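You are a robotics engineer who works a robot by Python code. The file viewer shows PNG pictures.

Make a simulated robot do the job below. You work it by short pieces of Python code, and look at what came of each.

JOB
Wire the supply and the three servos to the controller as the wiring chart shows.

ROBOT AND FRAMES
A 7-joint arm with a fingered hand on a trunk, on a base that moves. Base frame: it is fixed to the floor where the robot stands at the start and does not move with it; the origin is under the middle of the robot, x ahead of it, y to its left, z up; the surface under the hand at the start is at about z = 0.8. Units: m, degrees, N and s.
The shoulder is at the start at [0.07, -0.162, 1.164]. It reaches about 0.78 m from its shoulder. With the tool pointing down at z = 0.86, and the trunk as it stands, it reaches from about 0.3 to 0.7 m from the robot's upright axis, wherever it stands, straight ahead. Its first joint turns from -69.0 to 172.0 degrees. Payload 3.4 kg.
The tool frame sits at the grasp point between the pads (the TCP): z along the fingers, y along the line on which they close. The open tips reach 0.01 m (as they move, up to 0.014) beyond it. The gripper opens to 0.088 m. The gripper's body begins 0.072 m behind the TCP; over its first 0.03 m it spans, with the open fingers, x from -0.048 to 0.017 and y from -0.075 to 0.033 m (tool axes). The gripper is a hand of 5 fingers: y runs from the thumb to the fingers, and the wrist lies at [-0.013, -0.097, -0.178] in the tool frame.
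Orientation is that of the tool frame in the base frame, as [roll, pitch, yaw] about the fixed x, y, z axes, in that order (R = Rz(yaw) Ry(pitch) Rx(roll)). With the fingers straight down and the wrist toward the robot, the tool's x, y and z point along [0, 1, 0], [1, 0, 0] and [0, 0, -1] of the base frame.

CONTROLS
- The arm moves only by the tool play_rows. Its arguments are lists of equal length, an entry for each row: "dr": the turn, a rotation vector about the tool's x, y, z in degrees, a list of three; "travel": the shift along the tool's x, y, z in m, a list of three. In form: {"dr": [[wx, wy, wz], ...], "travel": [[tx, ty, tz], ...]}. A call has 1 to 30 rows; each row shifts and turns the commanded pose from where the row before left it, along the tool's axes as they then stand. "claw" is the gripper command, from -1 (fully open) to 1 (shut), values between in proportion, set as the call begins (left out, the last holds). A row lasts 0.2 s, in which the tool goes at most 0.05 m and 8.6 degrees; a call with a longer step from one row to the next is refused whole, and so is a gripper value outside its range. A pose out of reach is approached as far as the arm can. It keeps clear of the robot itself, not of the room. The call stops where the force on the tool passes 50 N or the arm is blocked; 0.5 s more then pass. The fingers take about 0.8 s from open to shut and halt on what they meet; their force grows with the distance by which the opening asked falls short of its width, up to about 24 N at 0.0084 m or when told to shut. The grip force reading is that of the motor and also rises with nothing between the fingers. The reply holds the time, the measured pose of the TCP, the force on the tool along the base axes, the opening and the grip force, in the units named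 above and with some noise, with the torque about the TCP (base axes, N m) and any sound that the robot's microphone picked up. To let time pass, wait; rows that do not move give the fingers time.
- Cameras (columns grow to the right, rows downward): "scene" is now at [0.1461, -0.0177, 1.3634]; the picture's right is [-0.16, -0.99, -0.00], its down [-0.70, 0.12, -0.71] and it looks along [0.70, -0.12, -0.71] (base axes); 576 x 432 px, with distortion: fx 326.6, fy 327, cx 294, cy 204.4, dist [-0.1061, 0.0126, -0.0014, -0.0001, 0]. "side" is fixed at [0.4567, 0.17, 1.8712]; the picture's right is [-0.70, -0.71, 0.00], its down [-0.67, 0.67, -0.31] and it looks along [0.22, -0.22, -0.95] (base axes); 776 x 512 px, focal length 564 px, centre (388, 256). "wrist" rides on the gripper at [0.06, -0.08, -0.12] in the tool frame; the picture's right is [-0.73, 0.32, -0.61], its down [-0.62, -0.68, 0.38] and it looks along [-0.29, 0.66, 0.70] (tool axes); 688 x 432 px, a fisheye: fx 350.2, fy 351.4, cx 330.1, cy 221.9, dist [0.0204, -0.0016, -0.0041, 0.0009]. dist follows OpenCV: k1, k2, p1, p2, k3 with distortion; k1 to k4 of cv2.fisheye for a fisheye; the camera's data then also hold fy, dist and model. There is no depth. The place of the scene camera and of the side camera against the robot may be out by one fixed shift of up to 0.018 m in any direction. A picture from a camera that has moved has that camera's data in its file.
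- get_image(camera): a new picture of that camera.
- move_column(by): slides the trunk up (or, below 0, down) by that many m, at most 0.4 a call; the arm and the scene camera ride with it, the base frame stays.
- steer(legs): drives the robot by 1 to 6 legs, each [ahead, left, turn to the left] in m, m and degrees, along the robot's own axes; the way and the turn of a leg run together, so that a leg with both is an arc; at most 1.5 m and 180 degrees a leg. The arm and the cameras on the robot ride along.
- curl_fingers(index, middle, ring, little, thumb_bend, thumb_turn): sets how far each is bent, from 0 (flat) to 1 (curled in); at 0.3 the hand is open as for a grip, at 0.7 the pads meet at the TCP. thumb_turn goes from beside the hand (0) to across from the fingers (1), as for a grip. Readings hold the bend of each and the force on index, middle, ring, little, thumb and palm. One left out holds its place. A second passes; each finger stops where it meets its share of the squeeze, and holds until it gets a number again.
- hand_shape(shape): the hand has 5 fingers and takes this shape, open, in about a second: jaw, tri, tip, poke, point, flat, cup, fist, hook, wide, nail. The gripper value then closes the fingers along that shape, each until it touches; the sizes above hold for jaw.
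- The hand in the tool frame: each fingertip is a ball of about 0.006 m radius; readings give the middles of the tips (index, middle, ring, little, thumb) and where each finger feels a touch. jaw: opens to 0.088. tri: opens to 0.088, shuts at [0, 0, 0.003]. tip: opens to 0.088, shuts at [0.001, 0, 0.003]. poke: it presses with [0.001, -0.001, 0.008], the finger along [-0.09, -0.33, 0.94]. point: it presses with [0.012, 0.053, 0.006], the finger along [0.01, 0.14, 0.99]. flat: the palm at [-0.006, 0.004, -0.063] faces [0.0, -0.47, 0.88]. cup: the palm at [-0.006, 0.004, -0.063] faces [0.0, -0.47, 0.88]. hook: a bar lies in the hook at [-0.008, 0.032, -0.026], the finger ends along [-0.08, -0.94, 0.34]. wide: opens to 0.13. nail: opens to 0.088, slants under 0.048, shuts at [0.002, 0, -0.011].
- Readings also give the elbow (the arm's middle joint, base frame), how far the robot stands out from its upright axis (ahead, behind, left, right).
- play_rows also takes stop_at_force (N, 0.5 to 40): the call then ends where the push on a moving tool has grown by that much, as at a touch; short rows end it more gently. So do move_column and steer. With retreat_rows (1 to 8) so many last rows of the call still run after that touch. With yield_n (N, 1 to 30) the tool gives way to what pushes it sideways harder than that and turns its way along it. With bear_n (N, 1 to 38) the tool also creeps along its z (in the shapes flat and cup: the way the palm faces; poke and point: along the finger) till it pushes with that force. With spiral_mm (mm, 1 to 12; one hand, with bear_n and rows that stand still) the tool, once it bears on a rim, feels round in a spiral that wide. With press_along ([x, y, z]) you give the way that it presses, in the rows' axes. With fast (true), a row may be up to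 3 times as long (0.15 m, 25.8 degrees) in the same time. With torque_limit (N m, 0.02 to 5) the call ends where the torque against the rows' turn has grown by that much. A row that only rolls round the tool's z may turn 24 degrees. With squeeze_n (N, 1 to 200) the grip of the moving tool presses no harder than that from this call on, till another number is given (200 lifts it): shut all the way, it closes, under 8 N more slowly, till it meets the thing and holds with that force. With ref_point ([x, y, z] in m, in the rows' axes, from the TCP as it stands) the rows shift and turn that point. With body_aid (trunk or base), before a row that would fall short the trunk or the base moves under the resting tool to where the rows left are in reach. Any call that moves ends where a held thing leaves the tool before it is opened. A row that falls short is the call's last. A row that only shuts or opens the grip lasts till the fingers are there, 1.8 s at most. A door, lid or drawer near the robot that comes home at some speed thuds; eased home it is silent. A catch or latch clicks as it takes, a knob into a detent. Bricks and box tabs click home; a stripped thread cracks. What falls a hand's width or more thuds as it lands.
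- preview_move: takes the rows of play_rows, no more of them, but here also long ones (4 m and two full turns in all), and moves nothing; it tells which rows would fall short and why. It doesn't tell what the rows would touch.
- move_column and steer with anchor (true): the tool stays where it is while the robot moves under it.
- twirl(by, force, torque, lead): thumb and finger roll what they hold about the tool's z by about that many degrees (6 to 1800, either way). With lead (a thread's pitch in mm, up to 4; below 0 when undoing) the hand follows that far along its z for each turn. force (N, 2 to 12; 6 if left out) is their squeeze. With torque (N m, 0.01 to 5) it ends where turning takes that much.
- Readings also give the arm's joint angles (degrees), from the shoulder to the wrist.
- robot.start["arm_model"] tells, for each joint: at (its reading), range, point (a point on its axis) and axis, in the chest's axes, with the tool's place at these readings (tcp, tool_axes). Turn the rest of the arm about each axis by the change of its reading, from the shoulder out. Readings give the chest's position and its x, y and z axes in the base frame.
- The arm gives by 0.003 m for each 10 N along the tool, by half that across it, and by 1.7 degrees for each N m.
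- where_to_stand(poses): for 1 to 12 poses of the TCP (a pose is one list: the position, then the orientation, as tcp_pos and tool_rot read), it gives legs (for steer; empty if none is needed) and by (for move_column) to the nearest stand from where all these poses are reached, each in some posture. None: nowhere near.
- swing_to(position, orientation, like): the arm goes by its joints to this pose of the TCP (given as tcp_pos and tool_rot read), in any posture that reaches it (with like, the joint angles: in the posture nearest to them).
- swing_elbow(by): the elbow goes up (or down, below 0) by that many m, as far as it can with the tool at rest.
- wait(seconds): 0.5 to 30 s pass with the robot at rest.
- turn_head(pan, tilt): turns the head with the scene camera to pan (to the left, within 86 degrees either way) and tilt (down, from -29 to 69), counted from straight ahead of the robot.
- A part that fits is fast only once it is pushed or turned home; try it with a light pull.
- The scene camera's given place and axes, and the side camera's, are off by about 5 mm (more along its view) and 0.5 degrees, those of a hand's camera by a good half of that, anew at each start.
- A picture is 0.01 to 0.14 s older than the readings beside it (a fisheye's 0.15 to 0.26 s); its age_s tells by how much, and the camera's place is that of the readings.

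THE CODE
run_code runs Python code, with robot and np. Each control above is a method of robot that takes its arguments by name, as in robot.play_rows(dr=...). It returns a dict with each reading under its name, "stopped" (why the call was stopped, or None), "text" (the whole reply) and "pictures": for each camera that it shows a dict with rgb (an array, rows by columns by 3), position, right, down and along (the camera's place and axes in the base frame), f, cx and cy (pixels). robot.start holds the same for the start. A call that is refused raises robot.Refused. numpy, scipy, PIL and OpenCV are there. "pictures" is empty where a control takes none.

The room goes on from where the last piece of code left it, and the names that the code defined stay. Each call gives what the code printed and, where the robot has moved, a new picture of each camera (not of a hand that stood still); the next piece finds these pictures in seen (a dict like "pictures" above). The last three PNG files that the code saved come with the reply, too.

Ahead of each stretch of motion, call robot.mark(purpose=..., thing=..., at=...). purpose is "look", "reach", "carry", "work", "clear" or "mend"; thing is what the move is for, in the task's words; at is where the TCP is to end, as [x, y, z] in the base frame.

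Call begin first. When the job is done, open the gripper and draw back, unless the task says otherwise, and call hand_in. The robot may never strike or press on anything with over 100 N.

Request:
begin()

```text
The code runs in /workdir/runs/start0.
clock: 0.0
tcp_pos: [0.4525, -0.057, 1.1201]
tool_rot: [-180.0, -0.1, 89.9]
wrist_force: [-0.8, -0.4, -0.3]
wrist_torque: [0.0, -0.01, -0.02]
width: 0.0878
finger_force: 0.0
shape: jaw
bend: [0.3, 0.3, 0.3, 0.3, 0.3, 0.97]
finger forces: [0.1, 0.0, 0.0, 0.0, 0.1, 0.0]
fingertips: [[0.0054, 0.0486, 0.0026], [-0.0087, 0.0502, 0.0032], [-0.0229, 0.0501, -0.0004], [-0.0369, 0.0486, -0.0164], [0.0002, -0.0506, 0.0008]]
joint angles: [141.8, 30.8, -122.2, 121.9, 88.2, -62.7, 88.0]
elbow: [0.2535, -0.2976, 1.3701]
trunk travel left (down, up): [-0.65, 0.29]
robot x, y, heading: [-0.0001, 0.0012, -0.0]
stands out: [0.517, 0.261, 0.261, 0.372]
chest position: [0.0002, -0.002, 1.1632]
chest axes: [[1.0, 0.0, -0.0006], [0.0, 1.0, 0.0013], [0.0006, -0.0013, 1.0]]
head pan, tilt: [-9.5, 45.0]
at 0 s; pictures: scene, wrist, side
```

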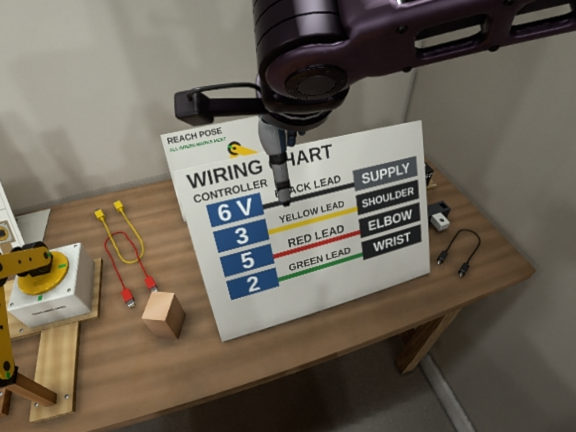

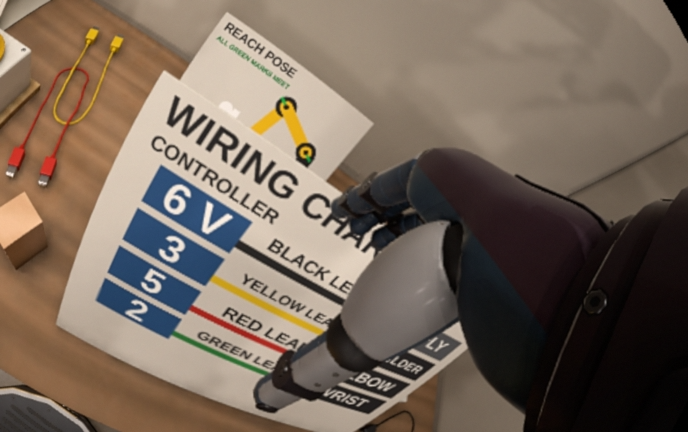

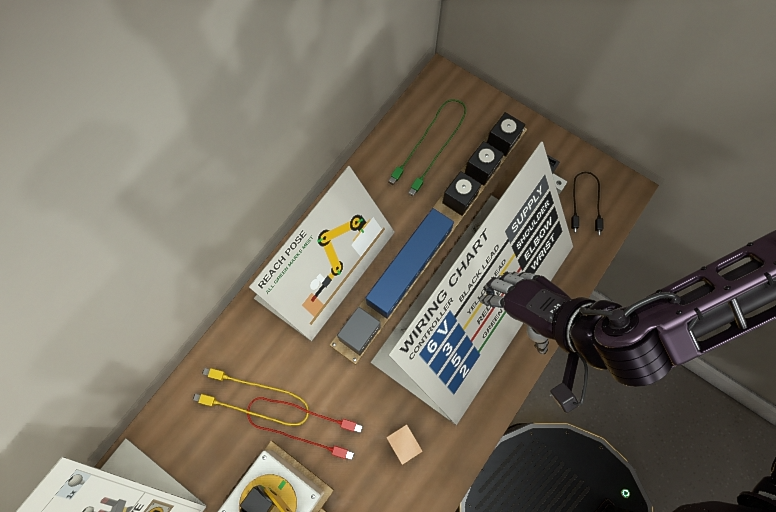

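```python
from PIL import Image
import numpy as np, cv2
print(robot.start.keys())
for k,v in robot.start['pictures'].items():
    print(k,{a:b for a,b in v.items() if a!='rgb'})
print(robot.start['arm_model'])
P=robot.start['pictures']
def crop(img,box,s,name):
    im=Image.fromarray(img).crop(box)
    im=im.resize((int(im.width*s),int(im.height*s)),Image.LANCZOS); im.save(name)
crop(P['side']['rgb'],(300,60,680,400),3.5,'a.png')
crop(P['side']['rgb'],(150,300,480,512),4,'b.png')
crop(P['scene']['rgb'],(0,80,576,432),2.5,'c.png')
```

```text
dict_keys(['stopped', 'text', 'clock', 'tcp_pos', 'tool_rot', 'wrist_force', 'wrist_torque', 'width', 'finger_force', 'shape', 'bend', 'finger forces', 'fingertips', 'joint angles', 'elbow', 'trunk travel left (down, up)', 'robot x, y, heading', 'stands out', 'chest position', 'chest axes', 'head pan, tilt', 'pictures', 'arm_model'])
scene {'position': array([ 0.1461, -0.0177,  1.3634]), 'right': array([-0.1647, -0.9864, -0.0012]), 'down': array([-0.6976,  0.1173, -0.7068]), 'along': array([ 0.6973, -0.1155, -0.7074]), 'f': 326.6, 'cx': 294.0, 'cy': 204.4, 'fy': 327.0, 'dist': array([-1.061e-01,  1.260e-02, -1.400e-03, -1.000e-04,  0.000e+00]), 'model': 'radial', 'age_s': 0.034}
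wrist {'position': array([0.3737, 0.0013, 1.2407]), 'right': array([ 0.3221, -0.7269,  0.6066]), 'down': array([-0.6818, -0.6227, -0.384 ]), 'along': array([ 0.6567, -0.2899, -0.6962]), 'f': 350.2, 'cx': 330.1, 'cy': 221.9, 'fy': 351.4, 'dist': array([ 0.0204, -0.0016, -0.0041,  0.0009]), 'model': 'fisheye', 'age_s': 0.223}
side {'position': array([0.4567, 0.17  , 1.8712]), 'right': array([-0.7045, -0.7097,  0.    ]), 'down': array([-0.6746,  0.6696, -0.3107]), 'along': array([ 0.2205, -0.2189, -0.9505]), 'f': 564.5, 'cx': 388.0, 'cy': 256.0, 'age_s': 0.068}
{'at': [141.8, 30.76, -122.18, 121.93, 88.22, -62.68, 87.98], 'range': [[-66.0, 170.0], [-23.0, 147.0], [-147.0, 147.0], [2.0, 144.0], [-164.0, 164.0], [-81.0, 81.0], [-172.0, 172.0]], 'point': [[0.0693, -0.0936, 0.0002], [0.0693, -0.1601, 0.0003], [0.1185, -0.2074, 0.0629], [0.2529, -0.2971, 0.2095], [0.3013, -0.2243, 0.1969], [0.3549, -0.0668, 0.1349], [0.388, -0.0669, 0.091]], 'axis': [[0.0, -1.0, 0.0013], [0.7862, -0.0008, -0.6179], [0.531, -0.5105, 0.6763], [-0.4972, 0.4586, 0.7365], [0.3016, 0.8873, -0.3489], [0.7978, -0.0344, 0.602], [0.6023, -0.0013, -0.7983]], 'slides': [False, False, False, False, False, False, False], 'tcp': [0.4519, -0.0545, -0.0429], 'tool_axes': [[0.0001, 1.0, -0.0016], [1.0, -0.0001, 0.0006], [0.0006, -0.0016, -1.0]]}
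at 0 s; pictures: a.png, b.png, c.png
```

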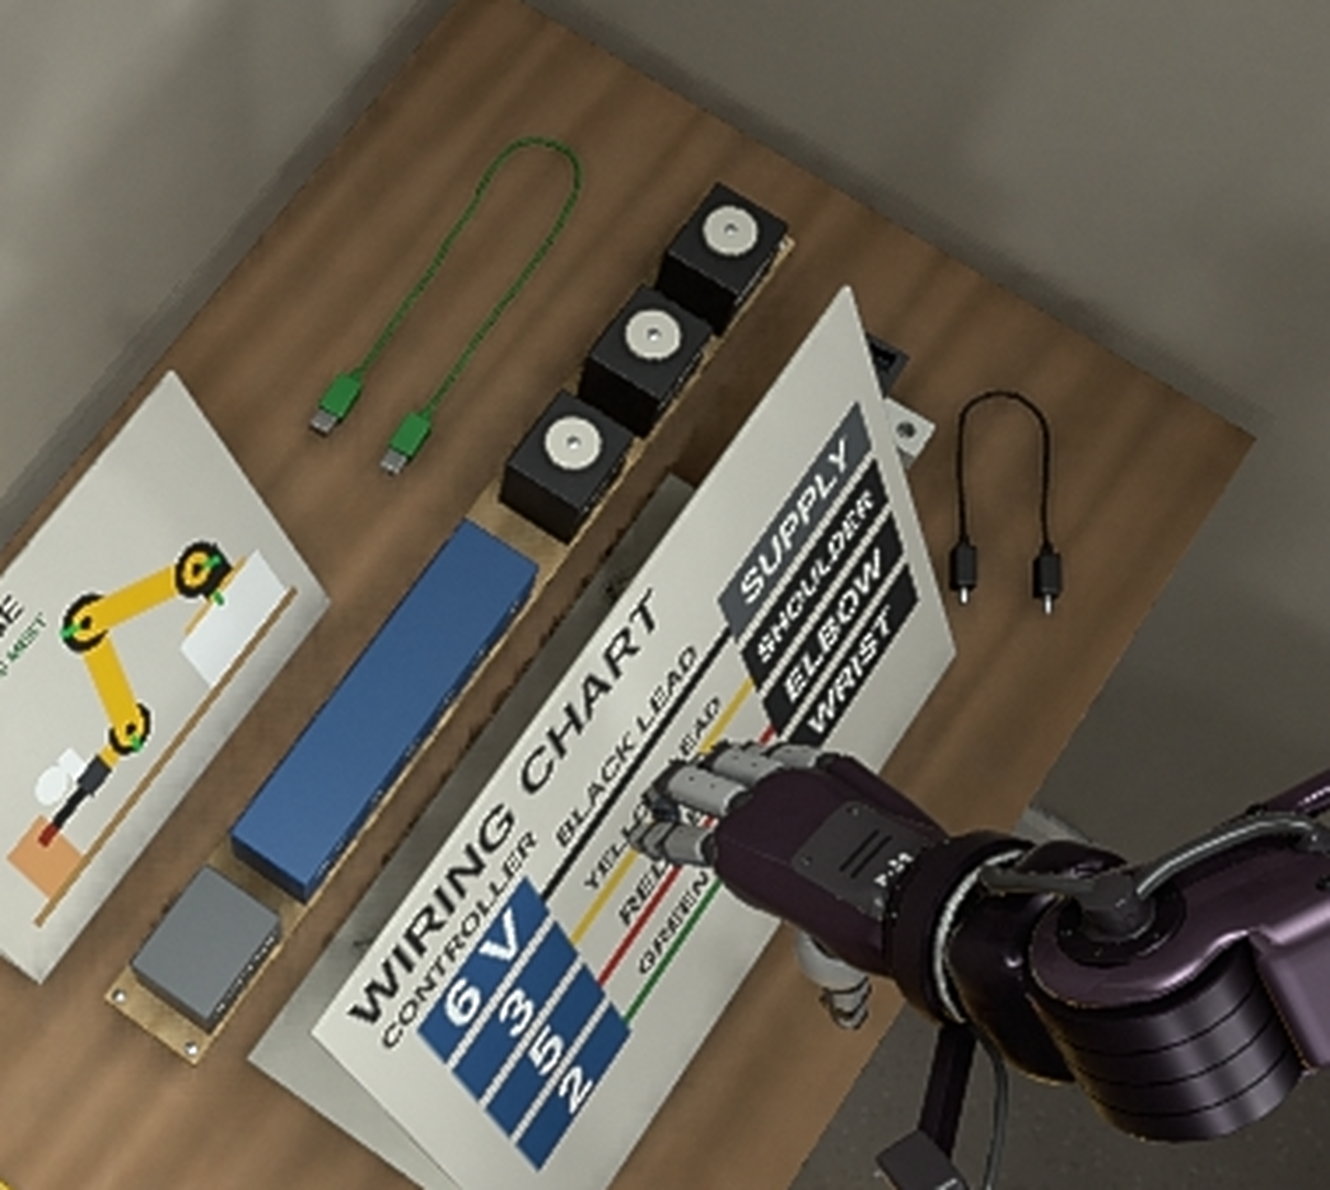

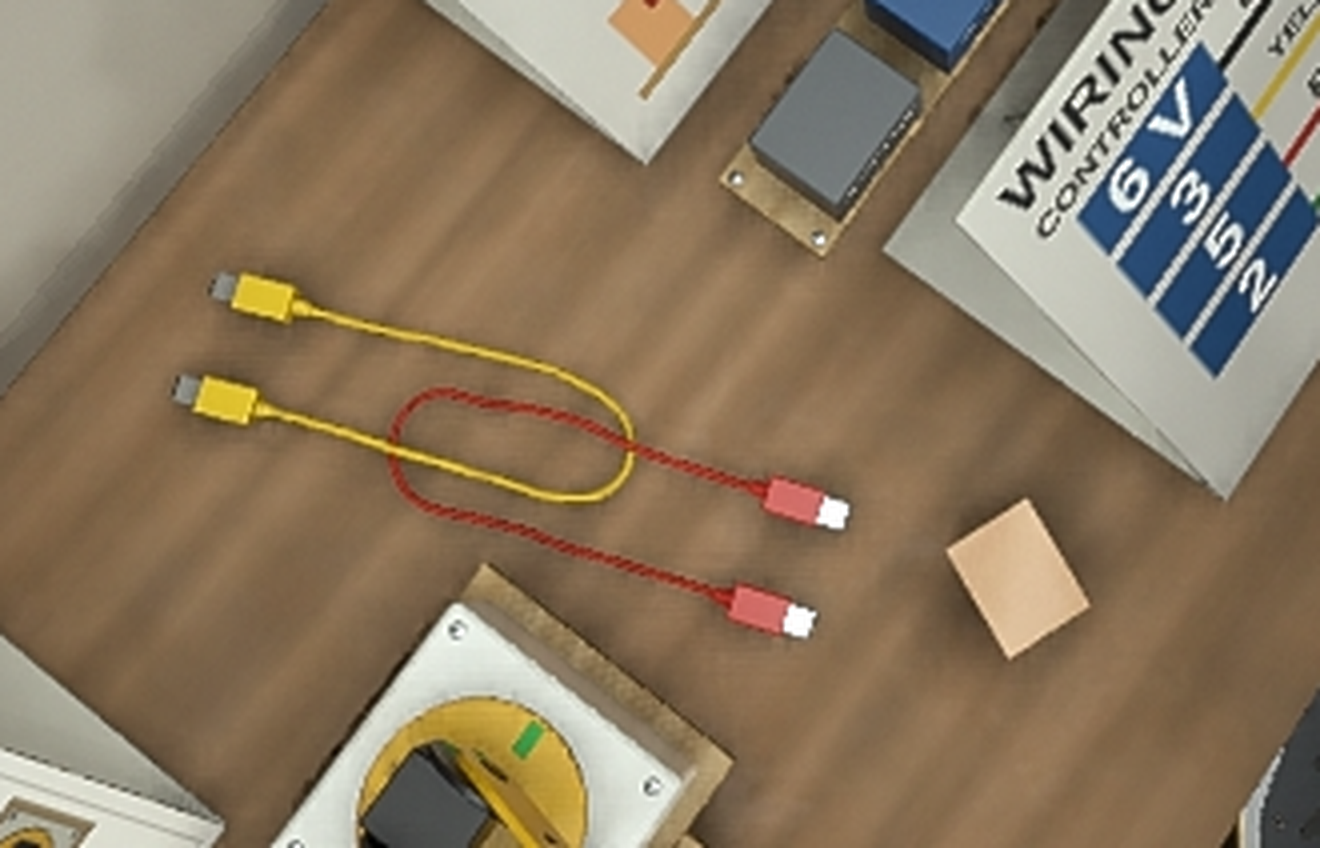

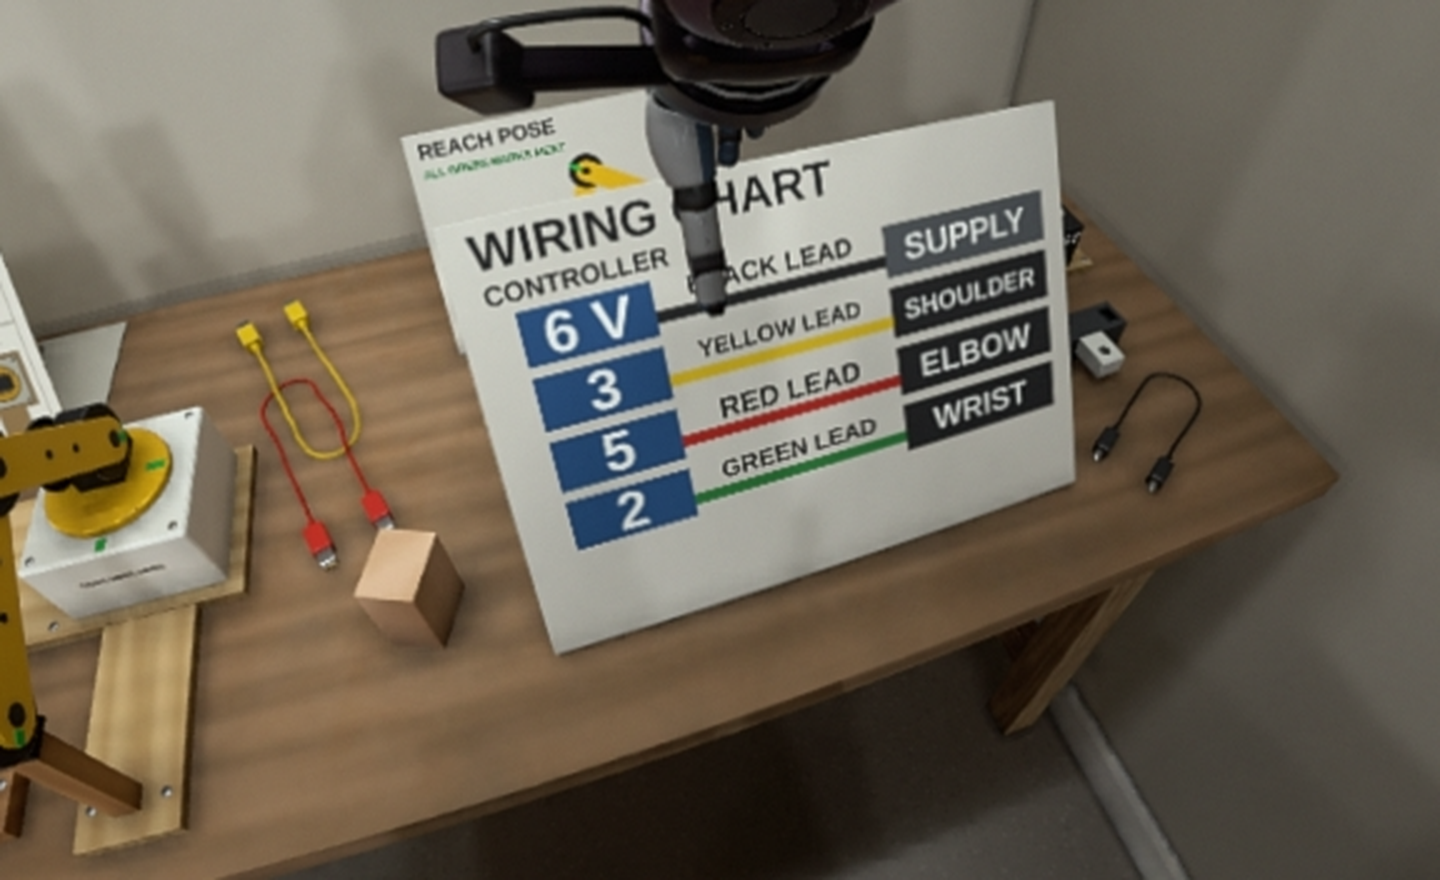

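```python
from scipy.spatial.transform import Rotation as Rot
np.set_printoptions(precision=4,suppress=True)
def ray(c,u,v):
    fx=c['f']; fy=c.get('fy',fx)
    K=np.array([[fx,0,c['cx']],[0,fy,c['cy']],[0,0,1.]])
    m=c.get('model',None)
    if m=='fisheye':
        xd,yd=(u-c['cx'])/fx,(v-c['cy'])/fy
        td=np.hypot(xd,yd); k=c['dist']; t=td
        for _ in range(30):
            t=td/(1+k[0]*t**2+k[1]*t**4+k[2]*t**6+k[3]*t**8)
        s=np.sin(t)/max(td,1e-9)
        d=np.array([xd*s,yd*s,np.cos(t)])
    elif m=='radial':
        p=cv2.undistortPointsIter(np.array([[[u,v]]],float),K,np.array(c['dist']),None,None,(3,100,1e-10))[0,0]
        d=np.array([p[0],p[1],1.])
    else:
        d=np.array([(u-c['cx'])/fx,(v-c['cy'])/fy,1.])
    w=d[0]*np.array(c['right'])+d[1]*np.array(c['down'])+d[2]*np.array(c['along'])
    return np.array(c['position']),w/np.linalg.norm(w)
def proj(c,p):
    p=np.array(p,float)-c['position']
    d=np.array([p@c['right'],p@c['down'],p@c['along']])
    fx=c['f']; fy=c.get('fy',fx); m=c.get('model',None)
    if m=='fisheye':
        r=np.hypot(d[0],d[1]); t=np.arctan2(r,d[2]); k=c['dist']
        td=t*(1+k[0]*t**2+k[1]*t**4+k[2]*t**6+k[3]*t**8)
        x,y=d[0]/r*td,d[1]/r*td
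    else:
        x,y=d[0]/d[2],d[1]/d[2]
        if m=='radial':
            k1,k2,p1,p2,k3=c['dist']; r2=x*x+y*y; q=1+k1*r2+k2*r2*r2+k3*r2**3
            x,y=x*q+2*p1*x*y+p2*(r2+2*x*x), y*q+p1*(r2+2*y*y)+2*p2*x*y
    return np.array([x*fx+c['cx'],y*fy+c['cy']])
def onz(c,u,v,z):
    o,d=ray(c,u,v); return o+d*(z-o[2])/d[2]
def tri(obs):
    A=np.zeros((3,3)); b=np.zeros(3); rs=[]
    for c,u,v in obs:
        o,d=ray(c,u,v); M=np.eye(3)-np.outer(d,d); A+=M; b+=M@o; rs.append((o,M))
    p=np.linalg.solve(A,b)
    return p,[round(float(np.linalg.norm(M@(p-o))),4) for o,M in rs]
S=P['side']; C=P['scene']; W=P['wrist']
def A_(x,y): return (300+x/3.5-0.5,60+y/3.5-0.5)
def B_(x,y): return (150+x/4-0.5,300+y/4-0.5)
def C_(x,y): return (x/2.5-0.5,80+y/2.5-0.5)
print('chart TR',tri([(S,*A_(848,286)),(C,*C_(1053,101))]))
print('chart BR',tri([(S,*A_(956,652)),(C,*C_(1075,481))]))
print('chart BL',tri([(S,*B_(1226,498)),(C,*C_(557,654))]))
print('chart TL',tri([(S,*B_(958,220)),(C,*C_(432,228))]))
print('table corner',tri([(S,*A_(1256,438)),(C,*C_(1338,477))]))
print('yel1',tri([(S,*B_(262,298)),(C,*C_(294,315))]))
print('yel2',tri([(S,*B_(225,399)),(C,*C_(248,336))]))
print('red1',tri([(S,*B_(793,502)),(C,*C_(374,503))]))
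print('red2',tri([(S,*B_(758,611)),(C,*C_(317,537))]))
print('blk1',tri([(S,*A_(963,566)),(C,*C_(1106,440))]))
print('blk2',tri([(S,*A_(1048,574)),(C,*C_(1160,471))]))
print('pose card TL',tri([(S,250,287),(C,*C_(402,138))]))
for n,p in dict(chartfootL=B_(884,249),chartfootR=A_(672,474),railFL=B_(822,256),railBL=B_(720,180),railFR=A_(795,243),g1=A_(340,396),g2=A_(410,436),gloop=A_(545,140),poseBL=B_(647,163),poseBR=A_(329,601),tablefar=(438,54),tablefar2=(127,439),tablefront=(480,480)).items():
    print(n,onz(S,*p,0.80))
```

```text
chart TR (array([ 0.6067, -0.3232,  1.0698]), [0.0018, 0.0018])
chart BR (array([ 0.4595, -0.3522,  0.8031]), [0.0012, 0.0012])
chart BL (array([0.3884, 0.0658, 0.8047]), [0.0037, 0.0037])
chart TL (array([0.5358, 0.0922, 1.0691]), [0.005, 0.005])
table corner (array([ 0.4194, -0.5883,  0.7974]), [0.0, 0.0])
yel1 (array([0.763 , 0.3192, 0.8094]), [0.005, 0.005])
yel2 (array([0.7394, 0.3595, 0.8104]), [0.0046, 0.0046])
red1 (array([0.5244, 0.2054, 0.8176]), [0.0034, 0.0034])
red2 (array([0.5019, 0.2482, 0.8139]), [0.0034, 0.0034])
blk1 (array([ 0.4901, -0.394 ,  0.8078]), [0.0008, 0.0008])
blk2 (array([ 0.4524, -0.4256,  0.8069]), [0.0008, 0.0008])
pose card TL (array([0.7818, 0.1661, 0.9821]), [0.0044, 0.0044])
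chartfootL [0.5798 0.0941 0.8   ]
chartfootR [ 0.6487 -0.3224  0.8   ]
railFL [0.598  0.1171 0.8   ]
railBL [0.658  0.1267 0.8   ]
railFR [ 0.6992 -0.4917  0.8   ]
g1 [ 0.823  -0.2192  0.8   ]
g2 [ 0.775  -0.2301  0.8   ]
gloop [ 0.8578 -0.4361  0.8   ]
poseBL [0.6884 0.1459 0.8   ]
poseBR [ 0.7348 -0.1218  0.8   ]
tablefar [ 0.9666 -0.4954  0.8   ]
tablefar2 [0.7905 0.5025 0.8   ]
tablefront [0.2951 0.1013 0.8   ]
at 0 s; pictures: none, as the robot has not moved
```

```python
def avg(cam,n=8):
    ims=[]
    for i in range(n):
        r=robot.get_image(camera=cam); c=r['pictures'][cam]; ims.append(c['rgb'].astype(float))
    c=dict(c); c['rgb']=np.clip(np.mean(ims,0),0,255).astype(np.uint8); return c
S0=avg('side',12); C0=avg('scene',8)
def gam(img,g=0.6): return (255*(img/255.)**g).astype(np.uint8)
crop(gam(S0['rgb']),(420,90,620,250),7,'a.png')
crop(gam(S0['rgb']),(320,200,480,380),7,'b.png')
crop(gam(C0['rgb']),(400,140,520,290),8,'c.png')
th=np.radians(9.6); U=np.array([np.cos(th),np.sin(th),0]); V=np.array([-np.sin(th),np.cos(th),0]); Z=np.array([0,0,1.])
def tf(p): p=np.array(p); return np.array([p@U,p@V,p[2]])
def bf(q): return q[0]*U+q[1]*V+q[2]*Z
for n,p in dict(chartfootL=B_(884,249),chartBL=B_(1226,498),chartBR=A_(956,652),chartfootR=A_(672,474),railFL=B_(822,256),railBL=B_(720,180),railFR=A_(795,243),g1=A_(340,396),g2=A_(410,436),gloop=A_(545,140),poseBL=B_(647,163),poseBR=A_(329,601),tablefar=(438,54),tablefar2=(127,439),tablefront=(480,480),tablecorner=A_(1256,438),y1=B_(262,298),y2=B_(225,399),r1=B_(793,502),r2=B_(758,611),b1=A_(963,566),b2=A_(1048,574),kit1=B_(485,565),kit2=B_(733,762)).items():
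    print(n,tf(onz(S,*p,0.80)))
print(robot.get_image(camera='side')['text'])
```

```text
chartfootL [ 0.5874 -0.0039  0.8   ]
chartBL [ 0.3947 -0.0038  0.8   ]
chartBR [ 0.3936 -0.4267  0.8   ]
chartfootR [ 0.5858 -0.4261  0.8   ]
railFL [0.6092 0.0157 0.8   ]
railBL [0.6699 0.0152 0.8   ]
railFR [ 0.6074 -0.6014  0.8   ]
g1 [ 0.7749 -0.3533  0.8   ]
g2 [ 0.7258 -0.3561  0.8   ]
gloop [ 0.7731 -0.573   0.8   ]
poseBL [0.7031 0.029  0.8   ]
poseBR [ 0.7042 -0.2427  0.8   ]
tablefar [ 0.8704 -0.6497  0.8   ]
tablefar2 [0.8632 0.3636 0.8   ]
tablefront [0.3078 0.0507 0.8   ]
tablecorner [ 0.3158 -0.6482  0.8   ]
y1 [0.8103 0.1836 0.8   ]
y2 [0.7939 0.2283 0.8   ]
r1 [0.5538 0.1122 0.8   ]
r2 [0.5384 0.1588 0.8   ]
b1 [ 0.4168 -0.4753  0.8   ]
b2 [ 0.3741 -0.4997  0.8   ]
kit1 [0.6503 0.2149 0.8   ]
kit2 [0.5095 0.2152 0.8   ]
taken
at 0 s; pictures: a.png, b.png, c.png
```

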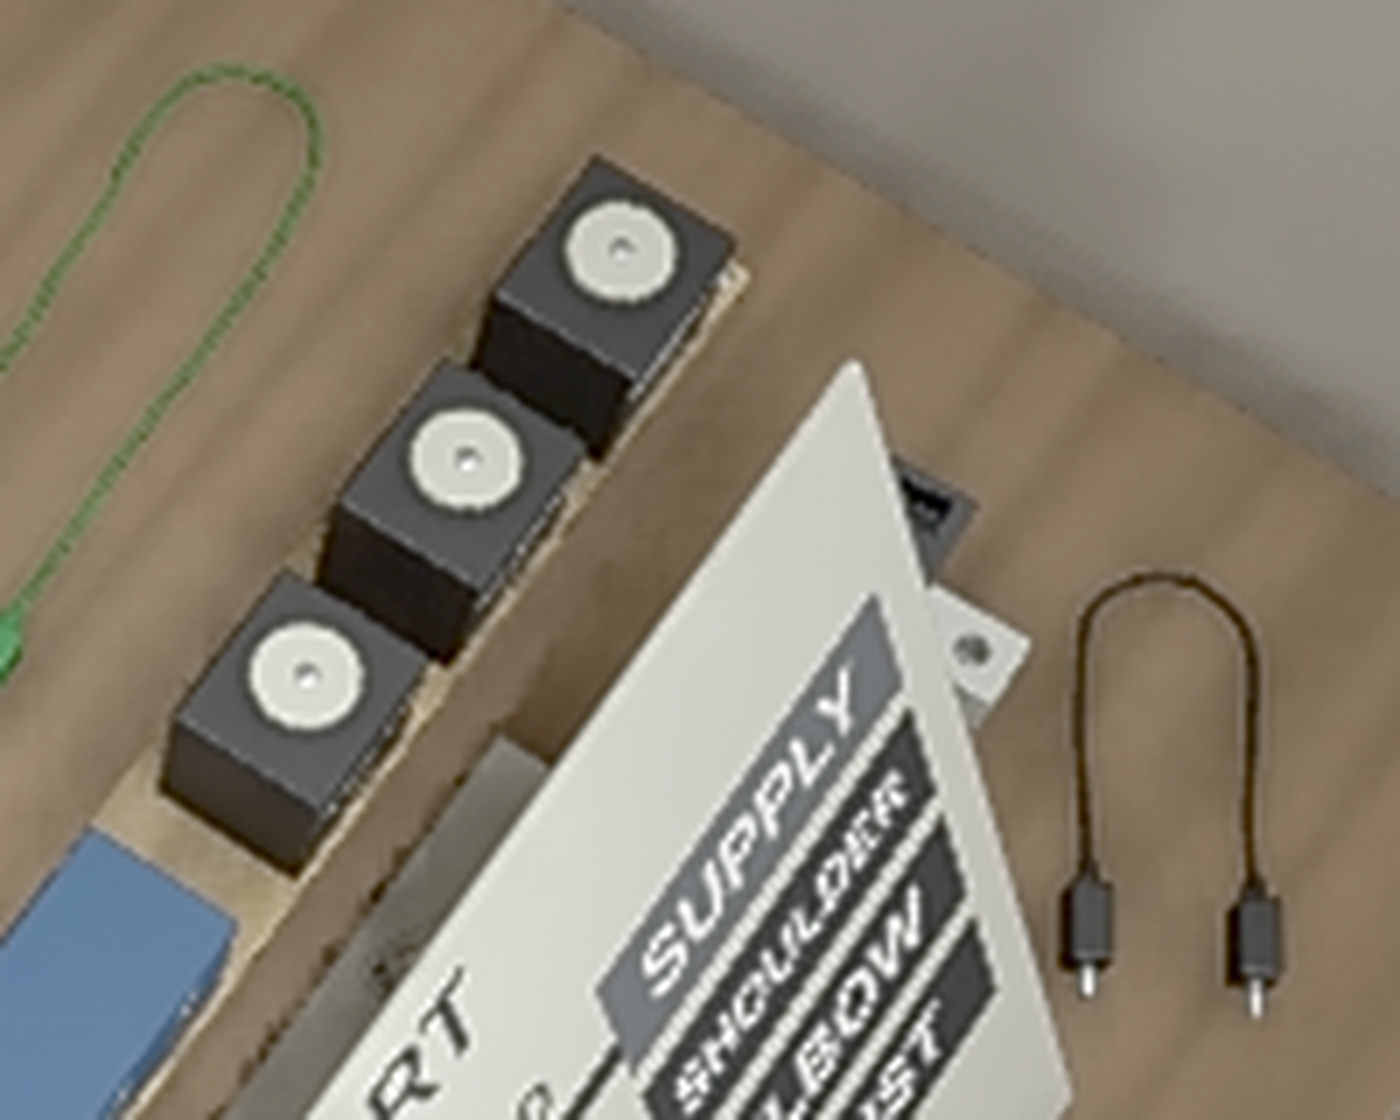

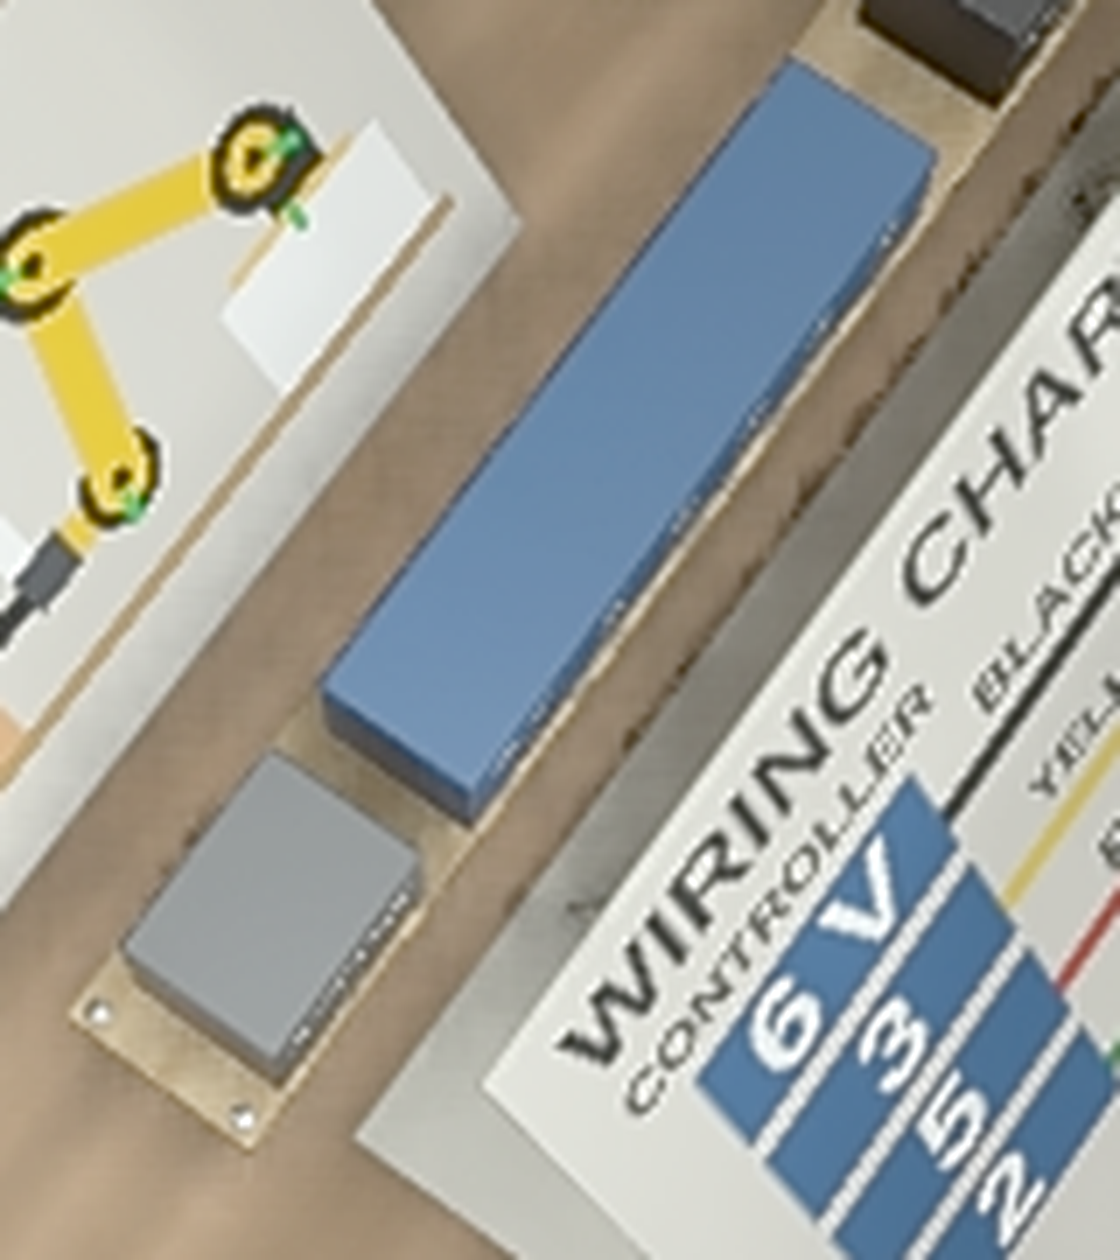

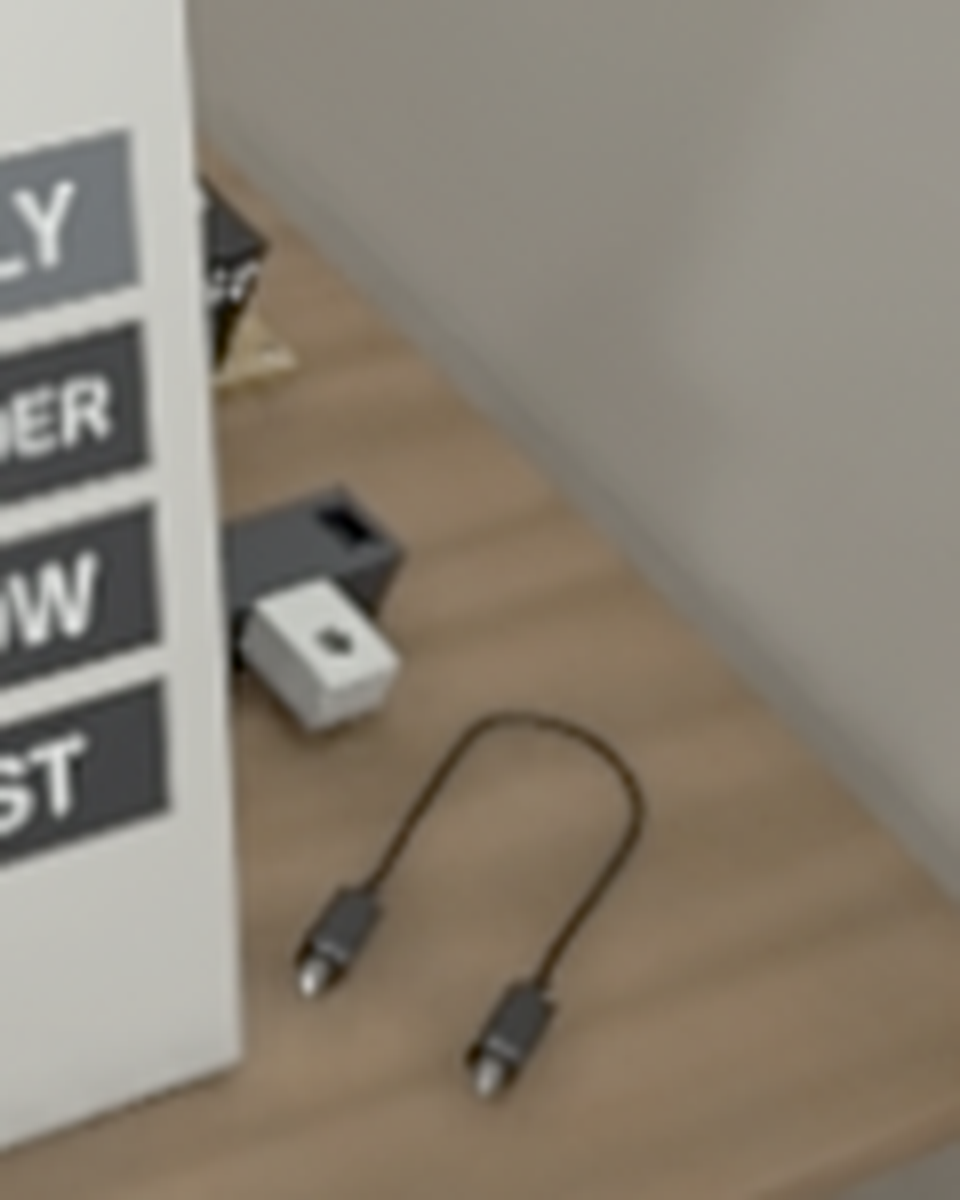

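```python
robot.mark(purpose='look',thing='bench and leads',at=[0.4525,-0.057,1.12])
r=robot.turn_head(pan=45,tilt=42)
print(r['text'])
C1=avg('scene',6)
crop(gam(C1['rgb'],0.8),(0,0,576,432),2.4,'a.png')
```

```text
clock: 1.6
tcp_pos: [0.4523, -0.057, 1.1198]
tool_rot: [-179.9, -0.1, 89.9]
wrist_force: [0.3, -0.3, 0.5]
wrist_torque: [0.03, 0.02, -0.02]
width: 0.0878
finger_force: 0.0
shape: jaw
bend: [0.3, 0.3, 0.3, 0.3, 0.3, 0.97]
finger forces: [0.1, 0.1, 0.0, 0.0, 0.0, 0.0]
fingertips: [[0.0054, 0.0486, 0.0026], [-0.0087, 0.0502, 0.0032], [-0.0229, 0.0501, -0.0004], [-0.0369, 0.0486, -0.0164], [0.0002, -0.0506, 0.0008]]
joint angles: [141.8, 30.8, -122.2, 122.0, 88.2, -62.6, 88.0]
elbow: [0.2531, -0.3003, 1.3704]
trunk travel left (down, up): [-0.65, 0.29]
robot x, y, heading: [-0.0001, 0.0012, -0.0]
stands out: [0.517, 0.261, 0.261, 0.372]
chest position: [0.0002, -0.002, 1.1632]
chest axes: [[1.0, 0.0, -0.0006], [0.0, 1.0, 0.0013], [0.0006, -0.0013, 1.0]]
head pan, tilt: [44.9, 41.9]
at 2 s; pictures: scene, wrist, side, a.png
```

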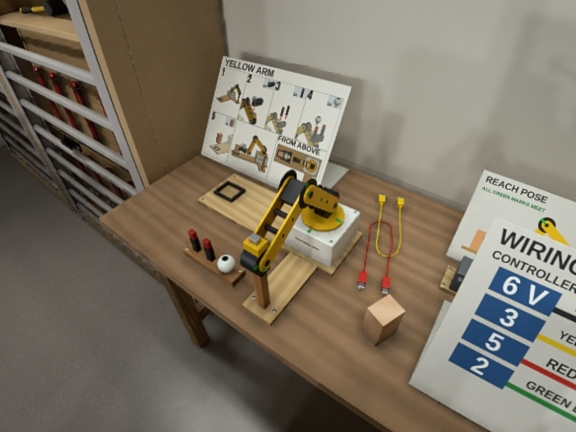

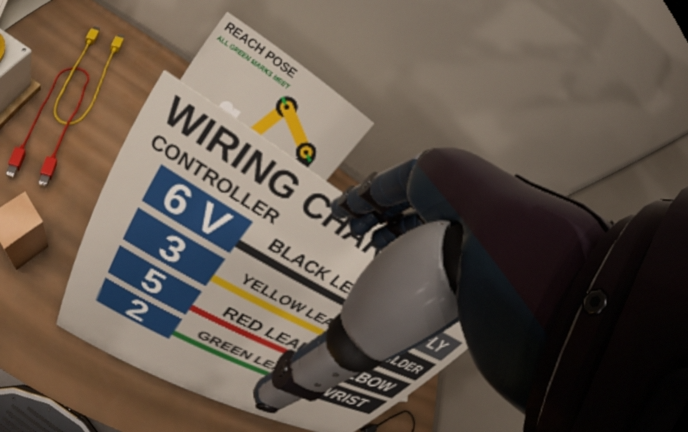

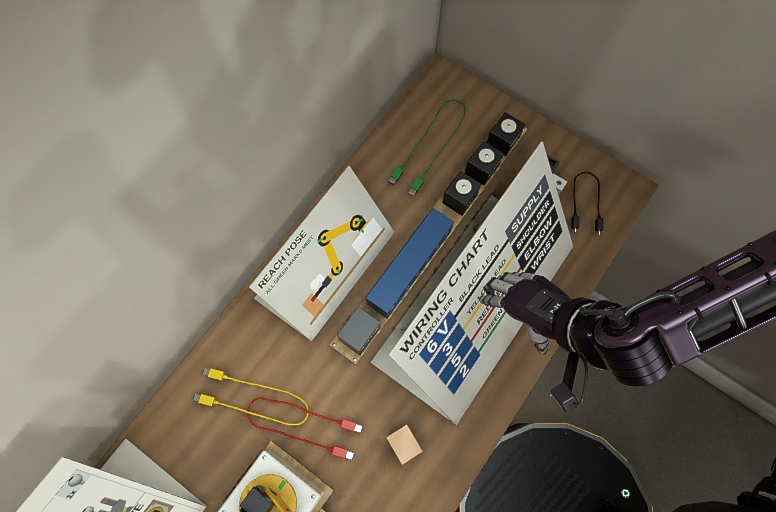

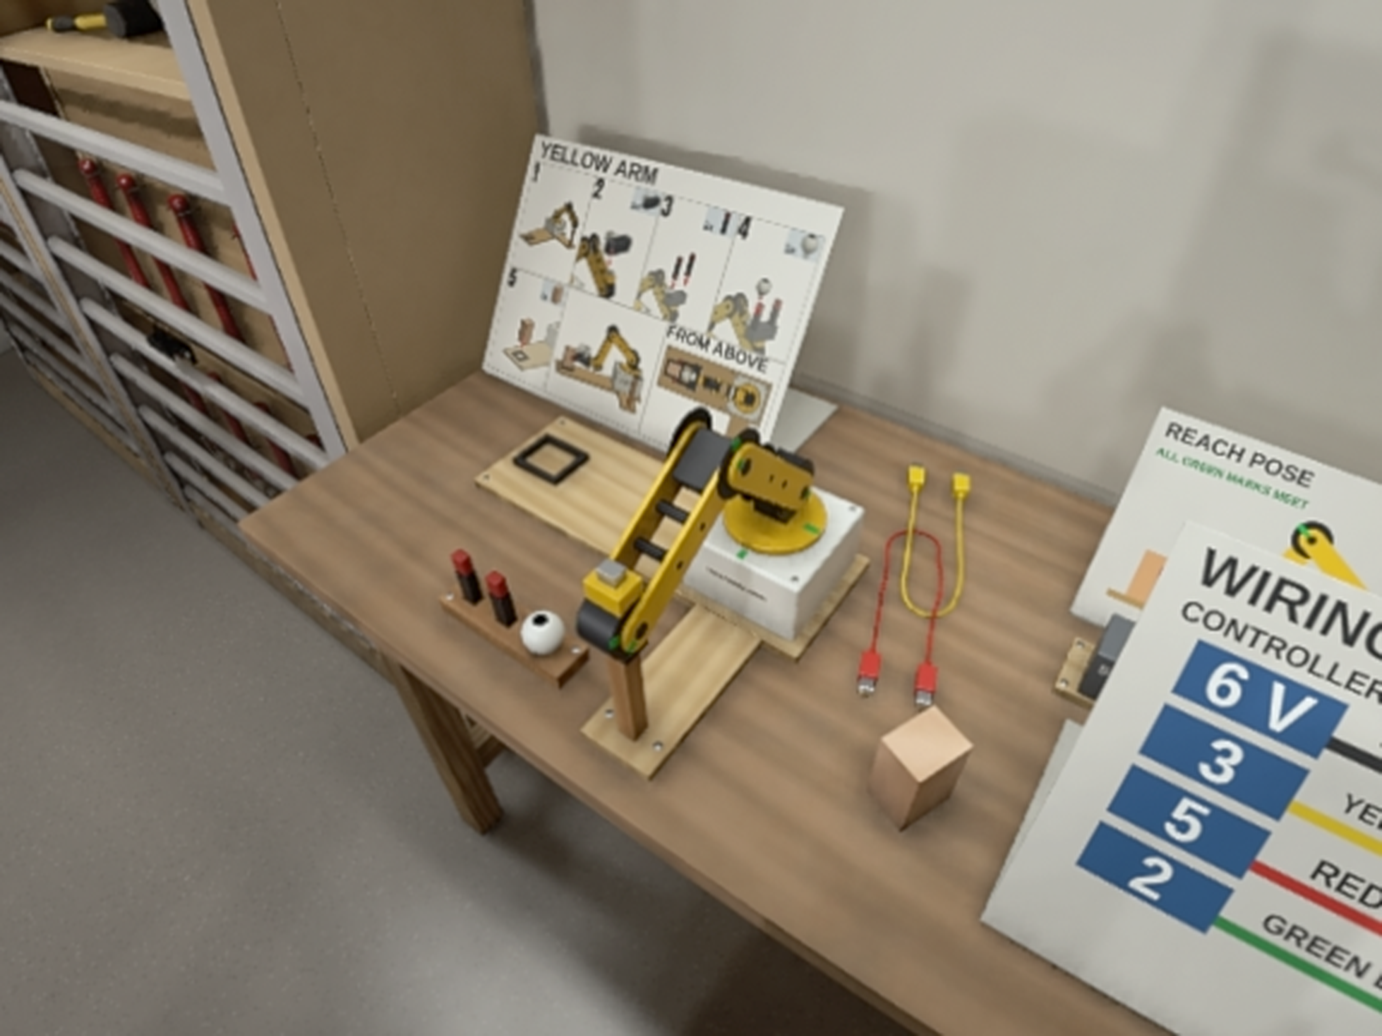

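```python
AM=robot.start['arm_model']
q0=np.array(AM['at']); JP=np.array(AM['point']); JA=np.array(AM['axis']); JA/=np.linalg.norm(JA,axis=1)[:,None]
RNG=np.array(AM['range']); T0=np.array(AM['tcp']); R0=np.array(AM['tool_axes']).T
u_,_,vt_=np.linalg.svd(R0); R0=u_@vt_
def rodr(a,t):
    K=np.array([[0,-a[2],a[1]],[a[2],0,-a[0]],[-a[1],a[0],0]]); return np.eye(3)+np.sin(t)*K+(1-np.cos(t))*K@K
def fk(q):
    R=np.eye(3); t=np.zeros(3); pts=[]; axs=[]
    for i in range(7):
        pts.append(R@JP[i]+t); axs.append(R@JA[i])
        Ri=rodr(JA[i],np.radians(q[i]-q0[i])); ti=JP[i]-Ri@JP[i]
        t=R@ti+t; R=R@Ri
    return R@T0+t,R@R0,np.array(pts),np.array(axs)
def chestT(x,y,hd,z): return np.array([x,y,z]),rodr(Z,np.radians(hd))
def fkw(q,st):
    cp,cR=chestT(*st); p,R,pts,axs=fk(q)
    return cR@p+cp,cR@R,pts@cR.T+cp,axs@cR.T
def ik(p,R,st,qi,it=80):
    q=np.array(qi,float)
    for k in range(it):
        pp,RR,pts,axs=fkw(q,st)
        e=np.r_[p-pp,0.2*Rot.from_matrix(R@RR.T).as_rotvec()]
        if np.linalg.norm(e)<1e-4: return q,True
        J=np.vstack([np.cross(axs,pp-pts).T,0.2*axs.T])
        dq=np.degrees(J.T@np.linalg.solve(J@J.T+1e-4*np.eye(6),e))
        dq*=min(1,15/max(1e-9,np.abs(dq).max()))
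        q=np.clip(q+dq,RNG[:,0],RNG[:,1])
    return q,False
def toolR(xdir,zdir=(0,0,-1)):
    z=np.array(zdir,float); z/=np.linalg.norm(z); x=np.array(xdir,float); x=x-z*(x@z); x/=np.linalg.norm(x)
    return np.c_[x,np.cross(z,x),z]
def margin(q): return np.min(np.minimum(q-RNG[:,0],RNG[:,1]-q))
def family(p,R,st,n=40,seed=0):
    rg=np.random.default_rng(seed); out=[]
    for i in range(n):
        q,ok=ik(p,R,st,rg.uniform(RNG[:,0],RNG[:,1]))
        if ok: out.append(q)
    return out
print(np.linalg.norm(JP[3]-JP[1]),np.linalg.norm(JP[5]-JP[3]))
print(fk(np.zeros(7)))
def chart_clear(pts,du=0):
    # distance of forearm / upper arm centre lines from the chart plate
    a=np.array([0.394+du,0.8]); b=np.array([0.545+du,1.07]); best=9
    for s,e in ((pts[1],pts[3]),(pts[3],pts[5]),(pts[5],pts[6])):
        for f in np.linspace(0,1,15):
            q=tf(s+(e-s)*f); w=np.array([q[0],q[2]]); t=np.clip((w-a)@(b-a)/((b-a)@(b-a)),0,1)
            d=np.linalg.norm(w-a-t*(b-a)); dv=max(0,q[1]+0.004,-0.426-q[1]); best=min(best,np.hypot(d,dv))
    return best
RA=toolR(U)
for hd in (9.6,40,-20):
  for dv in (0.0,0.16,0.35):
    for zc in (1.25,1.40):
        tp=bf([0.595,-0.2,0.825]); b=bf([0.18,-0.2+dv,0]); st=(b[0],b[1],hd,zc)
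        F=family(tp,RA,st,16)
        if F:
            sc=[(chart_clear(fkw(q,st)[2]),margin(q),q) for q in F]; sc.sort(key=lambda x:-min(x[0],x[1]/200))
            print(hd,dv,zc,len(F),round(sc[0][0],3),sc[0][2].round(0),tf(fkw(sc[0][2],st)[2][3]))
        else: print(hd,dv,zc,'none')
```

```text
0.3102299147406645 0.26269231050794006
(array([ 0.0399, -0.1485, -0.7701]), array([[ 0.0002,  0.799 , -0.6013],
       [ 1.    , -0.0009, -0.0009],
       [-0.0012, -0.6013, -0.799 ]]), array([[ 0.0693, -0.0936,  0.0002],
       [ 0.0693, -0.1601,  0.0003],
       [ 0.0693, -0.1602, -0.0923],
       [ 0.0979, -0.1605, -0.3086],
       [ 0.0695, -0.1607, -0.3922],
       [ 0.0695, -0.1609, -0.5698],
       [ 0.0695, -0.161 , -0.6248]]), array([[ 0.    , -1.    ,  0.0013],
       [-1.    ,  0.    , -0.0006],
       [ 0.0006, -0.0012, -1.    ],
       [-0.0001, -1.    ,  0.0013],
       [ 0.0005, -0.0013, -1.    ],
       [-0.0002, -1.    ,  0.0012],
       [ 0.0006, -0.0012, -1.    ]]))
9.6 0.0 1.25 2 0.024 [  82.  -11. -137.   75.  -87.   81.   -2.] [ 0.5439 -0.2846  1.1888]
9.6 0.0 1.4 none
9.6 0.16 1.25 2 0.027 [  87.   14. -142.   96. -103.   75.   -1.] [ 0.5513 -0.2596  1.2115]
9.6 0.16 1.4 none
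9.6 0.35 1.25 7 0.027 [  87.  -15.  143.   96. -124.   -1.   47.] [0.5512 0.0511 1.2132]
9.6 0.35 1.4 8 0.014 [ 58.  -9. 134.  58.   8.  13. -69.] [0.5012 0.018  1.2214]
40 0.0 1.25 1 0.051 [  85.   27. -138.  100.   86.  -77. -164.] [ 0.6254 -0.2682  1.2026]
40 0.0 1.4 1 0.011 [ 63. -22. 147.  63.   3.  33. -35.] [ 0.4872 -0.0905  1.2474]
40 0.16 1.25 none
40 0.16 1.4 5 0.02 [ 60. -10. 143.  79.  31.  10. -70.] [0.521  0.0189 1.2273]
40 0.35 1.25 4 0.046 [ 72.  11. 131. 106. 136.  26. 158.] [0.6007 0.1209 1.1388]
40 0.35 1.4 3 0.006 [  12.    1.   76.   71.  134.   53. -116.] [0.3971 0.0561 1.0997]
-20 0.0 1.25 none
-20 0.0 1.4 none
-20 0.16 1.25 1 0.003 [  79.  -17. -135.   70. -103.   81.  -22.] [ 0.4596 -0.2564  1.1773]
-20 0.16 1.4 none
-20 0.35 1.25 4 0.001 [  84.    5. -140.   72. -110.   67.  -35.] [ 0.4239 -0.1799  1.1977]
-20 0.35 1.4 none
at 2 s; pictures: none, as the robot has not moved
```

```python
last=r
def pose(r=None):
    r=r or last
    return np.array(r['tcp_pos'],float),Rot.from_euler('xyz',r['tool_rot'],degrees=True).as_matrix()
def rpy(R): return Rot.from_matrix(R).as_euler('xyz',degrees=True).tolist()
def stand(r=None):
    r=r or last; c=r['chest position']; return (c[0],c[1],r['robot x, y, heading'][2],c[2])
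def brief(r):
    p,R=pose(r)
    print('t',r['clock'],'stop',r['stopped'],'tcp(uvz)',tf(p),'x',tf(R[:,0]),'z',tf(R[:,2]))
    print('  F(uvz)',tf(r['wrist_force']).round(1),'T',tf(r['wrist_torque']).round(2),'w',r['width'],'ff',r['finger_force'],r['finger forces'],'q',r['joint angles'],'elb',tf(r['elbow']),'chest',tf(r['chest position']))
    known=('clock','tcp_pos','tool_rot','wrist_force','wrist_torque','width','finger_force','shape','bend','finger forces','fingertips','joint angles','elbow','trunk travel','robot x','stands out','chest','head pan')
    for l in r['text'].split('\n'):
        if l.strip() and not l.startswith(known): print('  >',l)
from scipy.spatial.transform import Slerp
from scipy.ndimage import gaussian_filter1d
def mkrows(wps,vmax=0.035,wmax=7.0,start=None,smooth=0.0,ease=True):
    p,R=start or pose()
    ps=[p]+[np.array(w[0],float) for w in wps]; Rs=[R]
    for w in wps: Rs.append(Rs[-1] if w[1] is None else w[1])
    d=[max(np.linalg.norm(ps[i+1]-ps[i])/vmax,np.degrees(np.linalg.norm(Rot.from_matrix(Rs[i].T@Rs[i+1]).as_rotvec()))/wmax,1e-3) for i in range(len(wps))]
    s=np.r_[0,np.cumsum(d)]; L=s[-1]
    if ease and L>2:
        n=int(np.ceil(L+1.0)); w=np.ones(n); w[0]=w[-1]=0.5
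    else:
        n=max(1,int(np.ceil(L-1e-6))); w=np.ones(n)
    ss=np.r_[0,np.cumsum(w)]/w.sum()*L; ss=np.clip(ss,0,L)
    PP=np.c_[[np.interp(ss,s,[q[k] for q in ps]) for k in range(3)]].T
    if smooth>0 and n>3:
        ext=np.vstack([2*PP[0]-PP[:0:-1],PP,2*PP[-1]-PP[-2::-1]]); ext=gaussian_filter1d(ext,smooth,axis=0); PP=ext[n:2*n+1]
    RR=Slerp(s,Rot.from_matrix(np.array(Rs)))(ss).as_matrix()
    tr=[(RR[i].T@(PP[i+1]-PP[i])).tolist() for i in range(n)]
    dr=[Rot.from_matrix(RR[i].T@RR[i+1]).as_rotvec(degrees=True).tolist() for i in range(n)]
    return dr,tr
def go(wps,vmax=0.035,wmax=7.0,smooth=0.0,ease=True,still=0,start=None,**kw):
    global last
    dr,tr=mkrows(wps,vmax,wmax,start,smooth,ease)
    dr+=[[0,0,0]]*still; tr+=[[0,0,0]]*still
    for i in range(0,len(dr),30):
        last=robot.play_rows(dr=dr[i:i+30],travel=tr[i:i+30],**kw)
        if last['stopped']: break
    brief(last); return last
def prev(wps,vmax=0.035,wmax=7.0,smooth=0.0):
    dr,tr=mkrows(wps,vmax,wmax,None,smooth); r=robot.preview_move(dr=dr[:30],travel=tr[:30]); print(len(dr),r['text']); return r
def do(f,**kw):
    global last
    last=getattr(robot,f)(**kw); brief(last); return last
a=np.radians(25)
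Rch=toolR(V,-np.sin(a)*U-np.cos(a)*Z)
top=bf([0.546,-0.215,1.069])
pre=top-0.04*Rch[:,2]
prev([(pre,Rch)])
for zc in (1.163,1.28,1.36):
  for tp in (pre,top+0.02*Rch[:,2],top+0.02*Rch[:,2]-0.13*U):
    q,ok=ik(tp,Rch,(0,0,0,zc),last['joint angles']); print(zc,ok,q.round(0))
```

```text
6 every row is in reach
fingertips at the last pose, as now bent (base frame): [[0.633, -0.105, 1.084], [0.636, -0.119, 1.083], [0.64, -0.132, 1.085], [0.647, -0.144, 1.101], [0.546, -0.125, 1.126]]
1.163 True [ 118.   19. -119.   55.  118.  -79.   20.]
1.163 True [ 117.   26. -122.   72.  114.  -70.   29.]
1.163 True [ 132.   43. -128.  112.  106.  -66.   49.]
1.28 True [ 109.   22. -123.   65.  112.  -65.   26.]
1.28 True [ 106.   26. -127.   75.  106.  -57.   34.]
1.28 True [ 119.   40. -136.  114.   90.  -52.   59.]
1.36 True [ 100.   21. -125.   64.  108.  -56.   28.]
1.36 True [  97.   23. -130.   71.  103.  -48.   34.]
1.36 True [ 109.   36. -141.  111.   78.  -43.   67.]
at 2 s; pictures: scene, wrist, side
```

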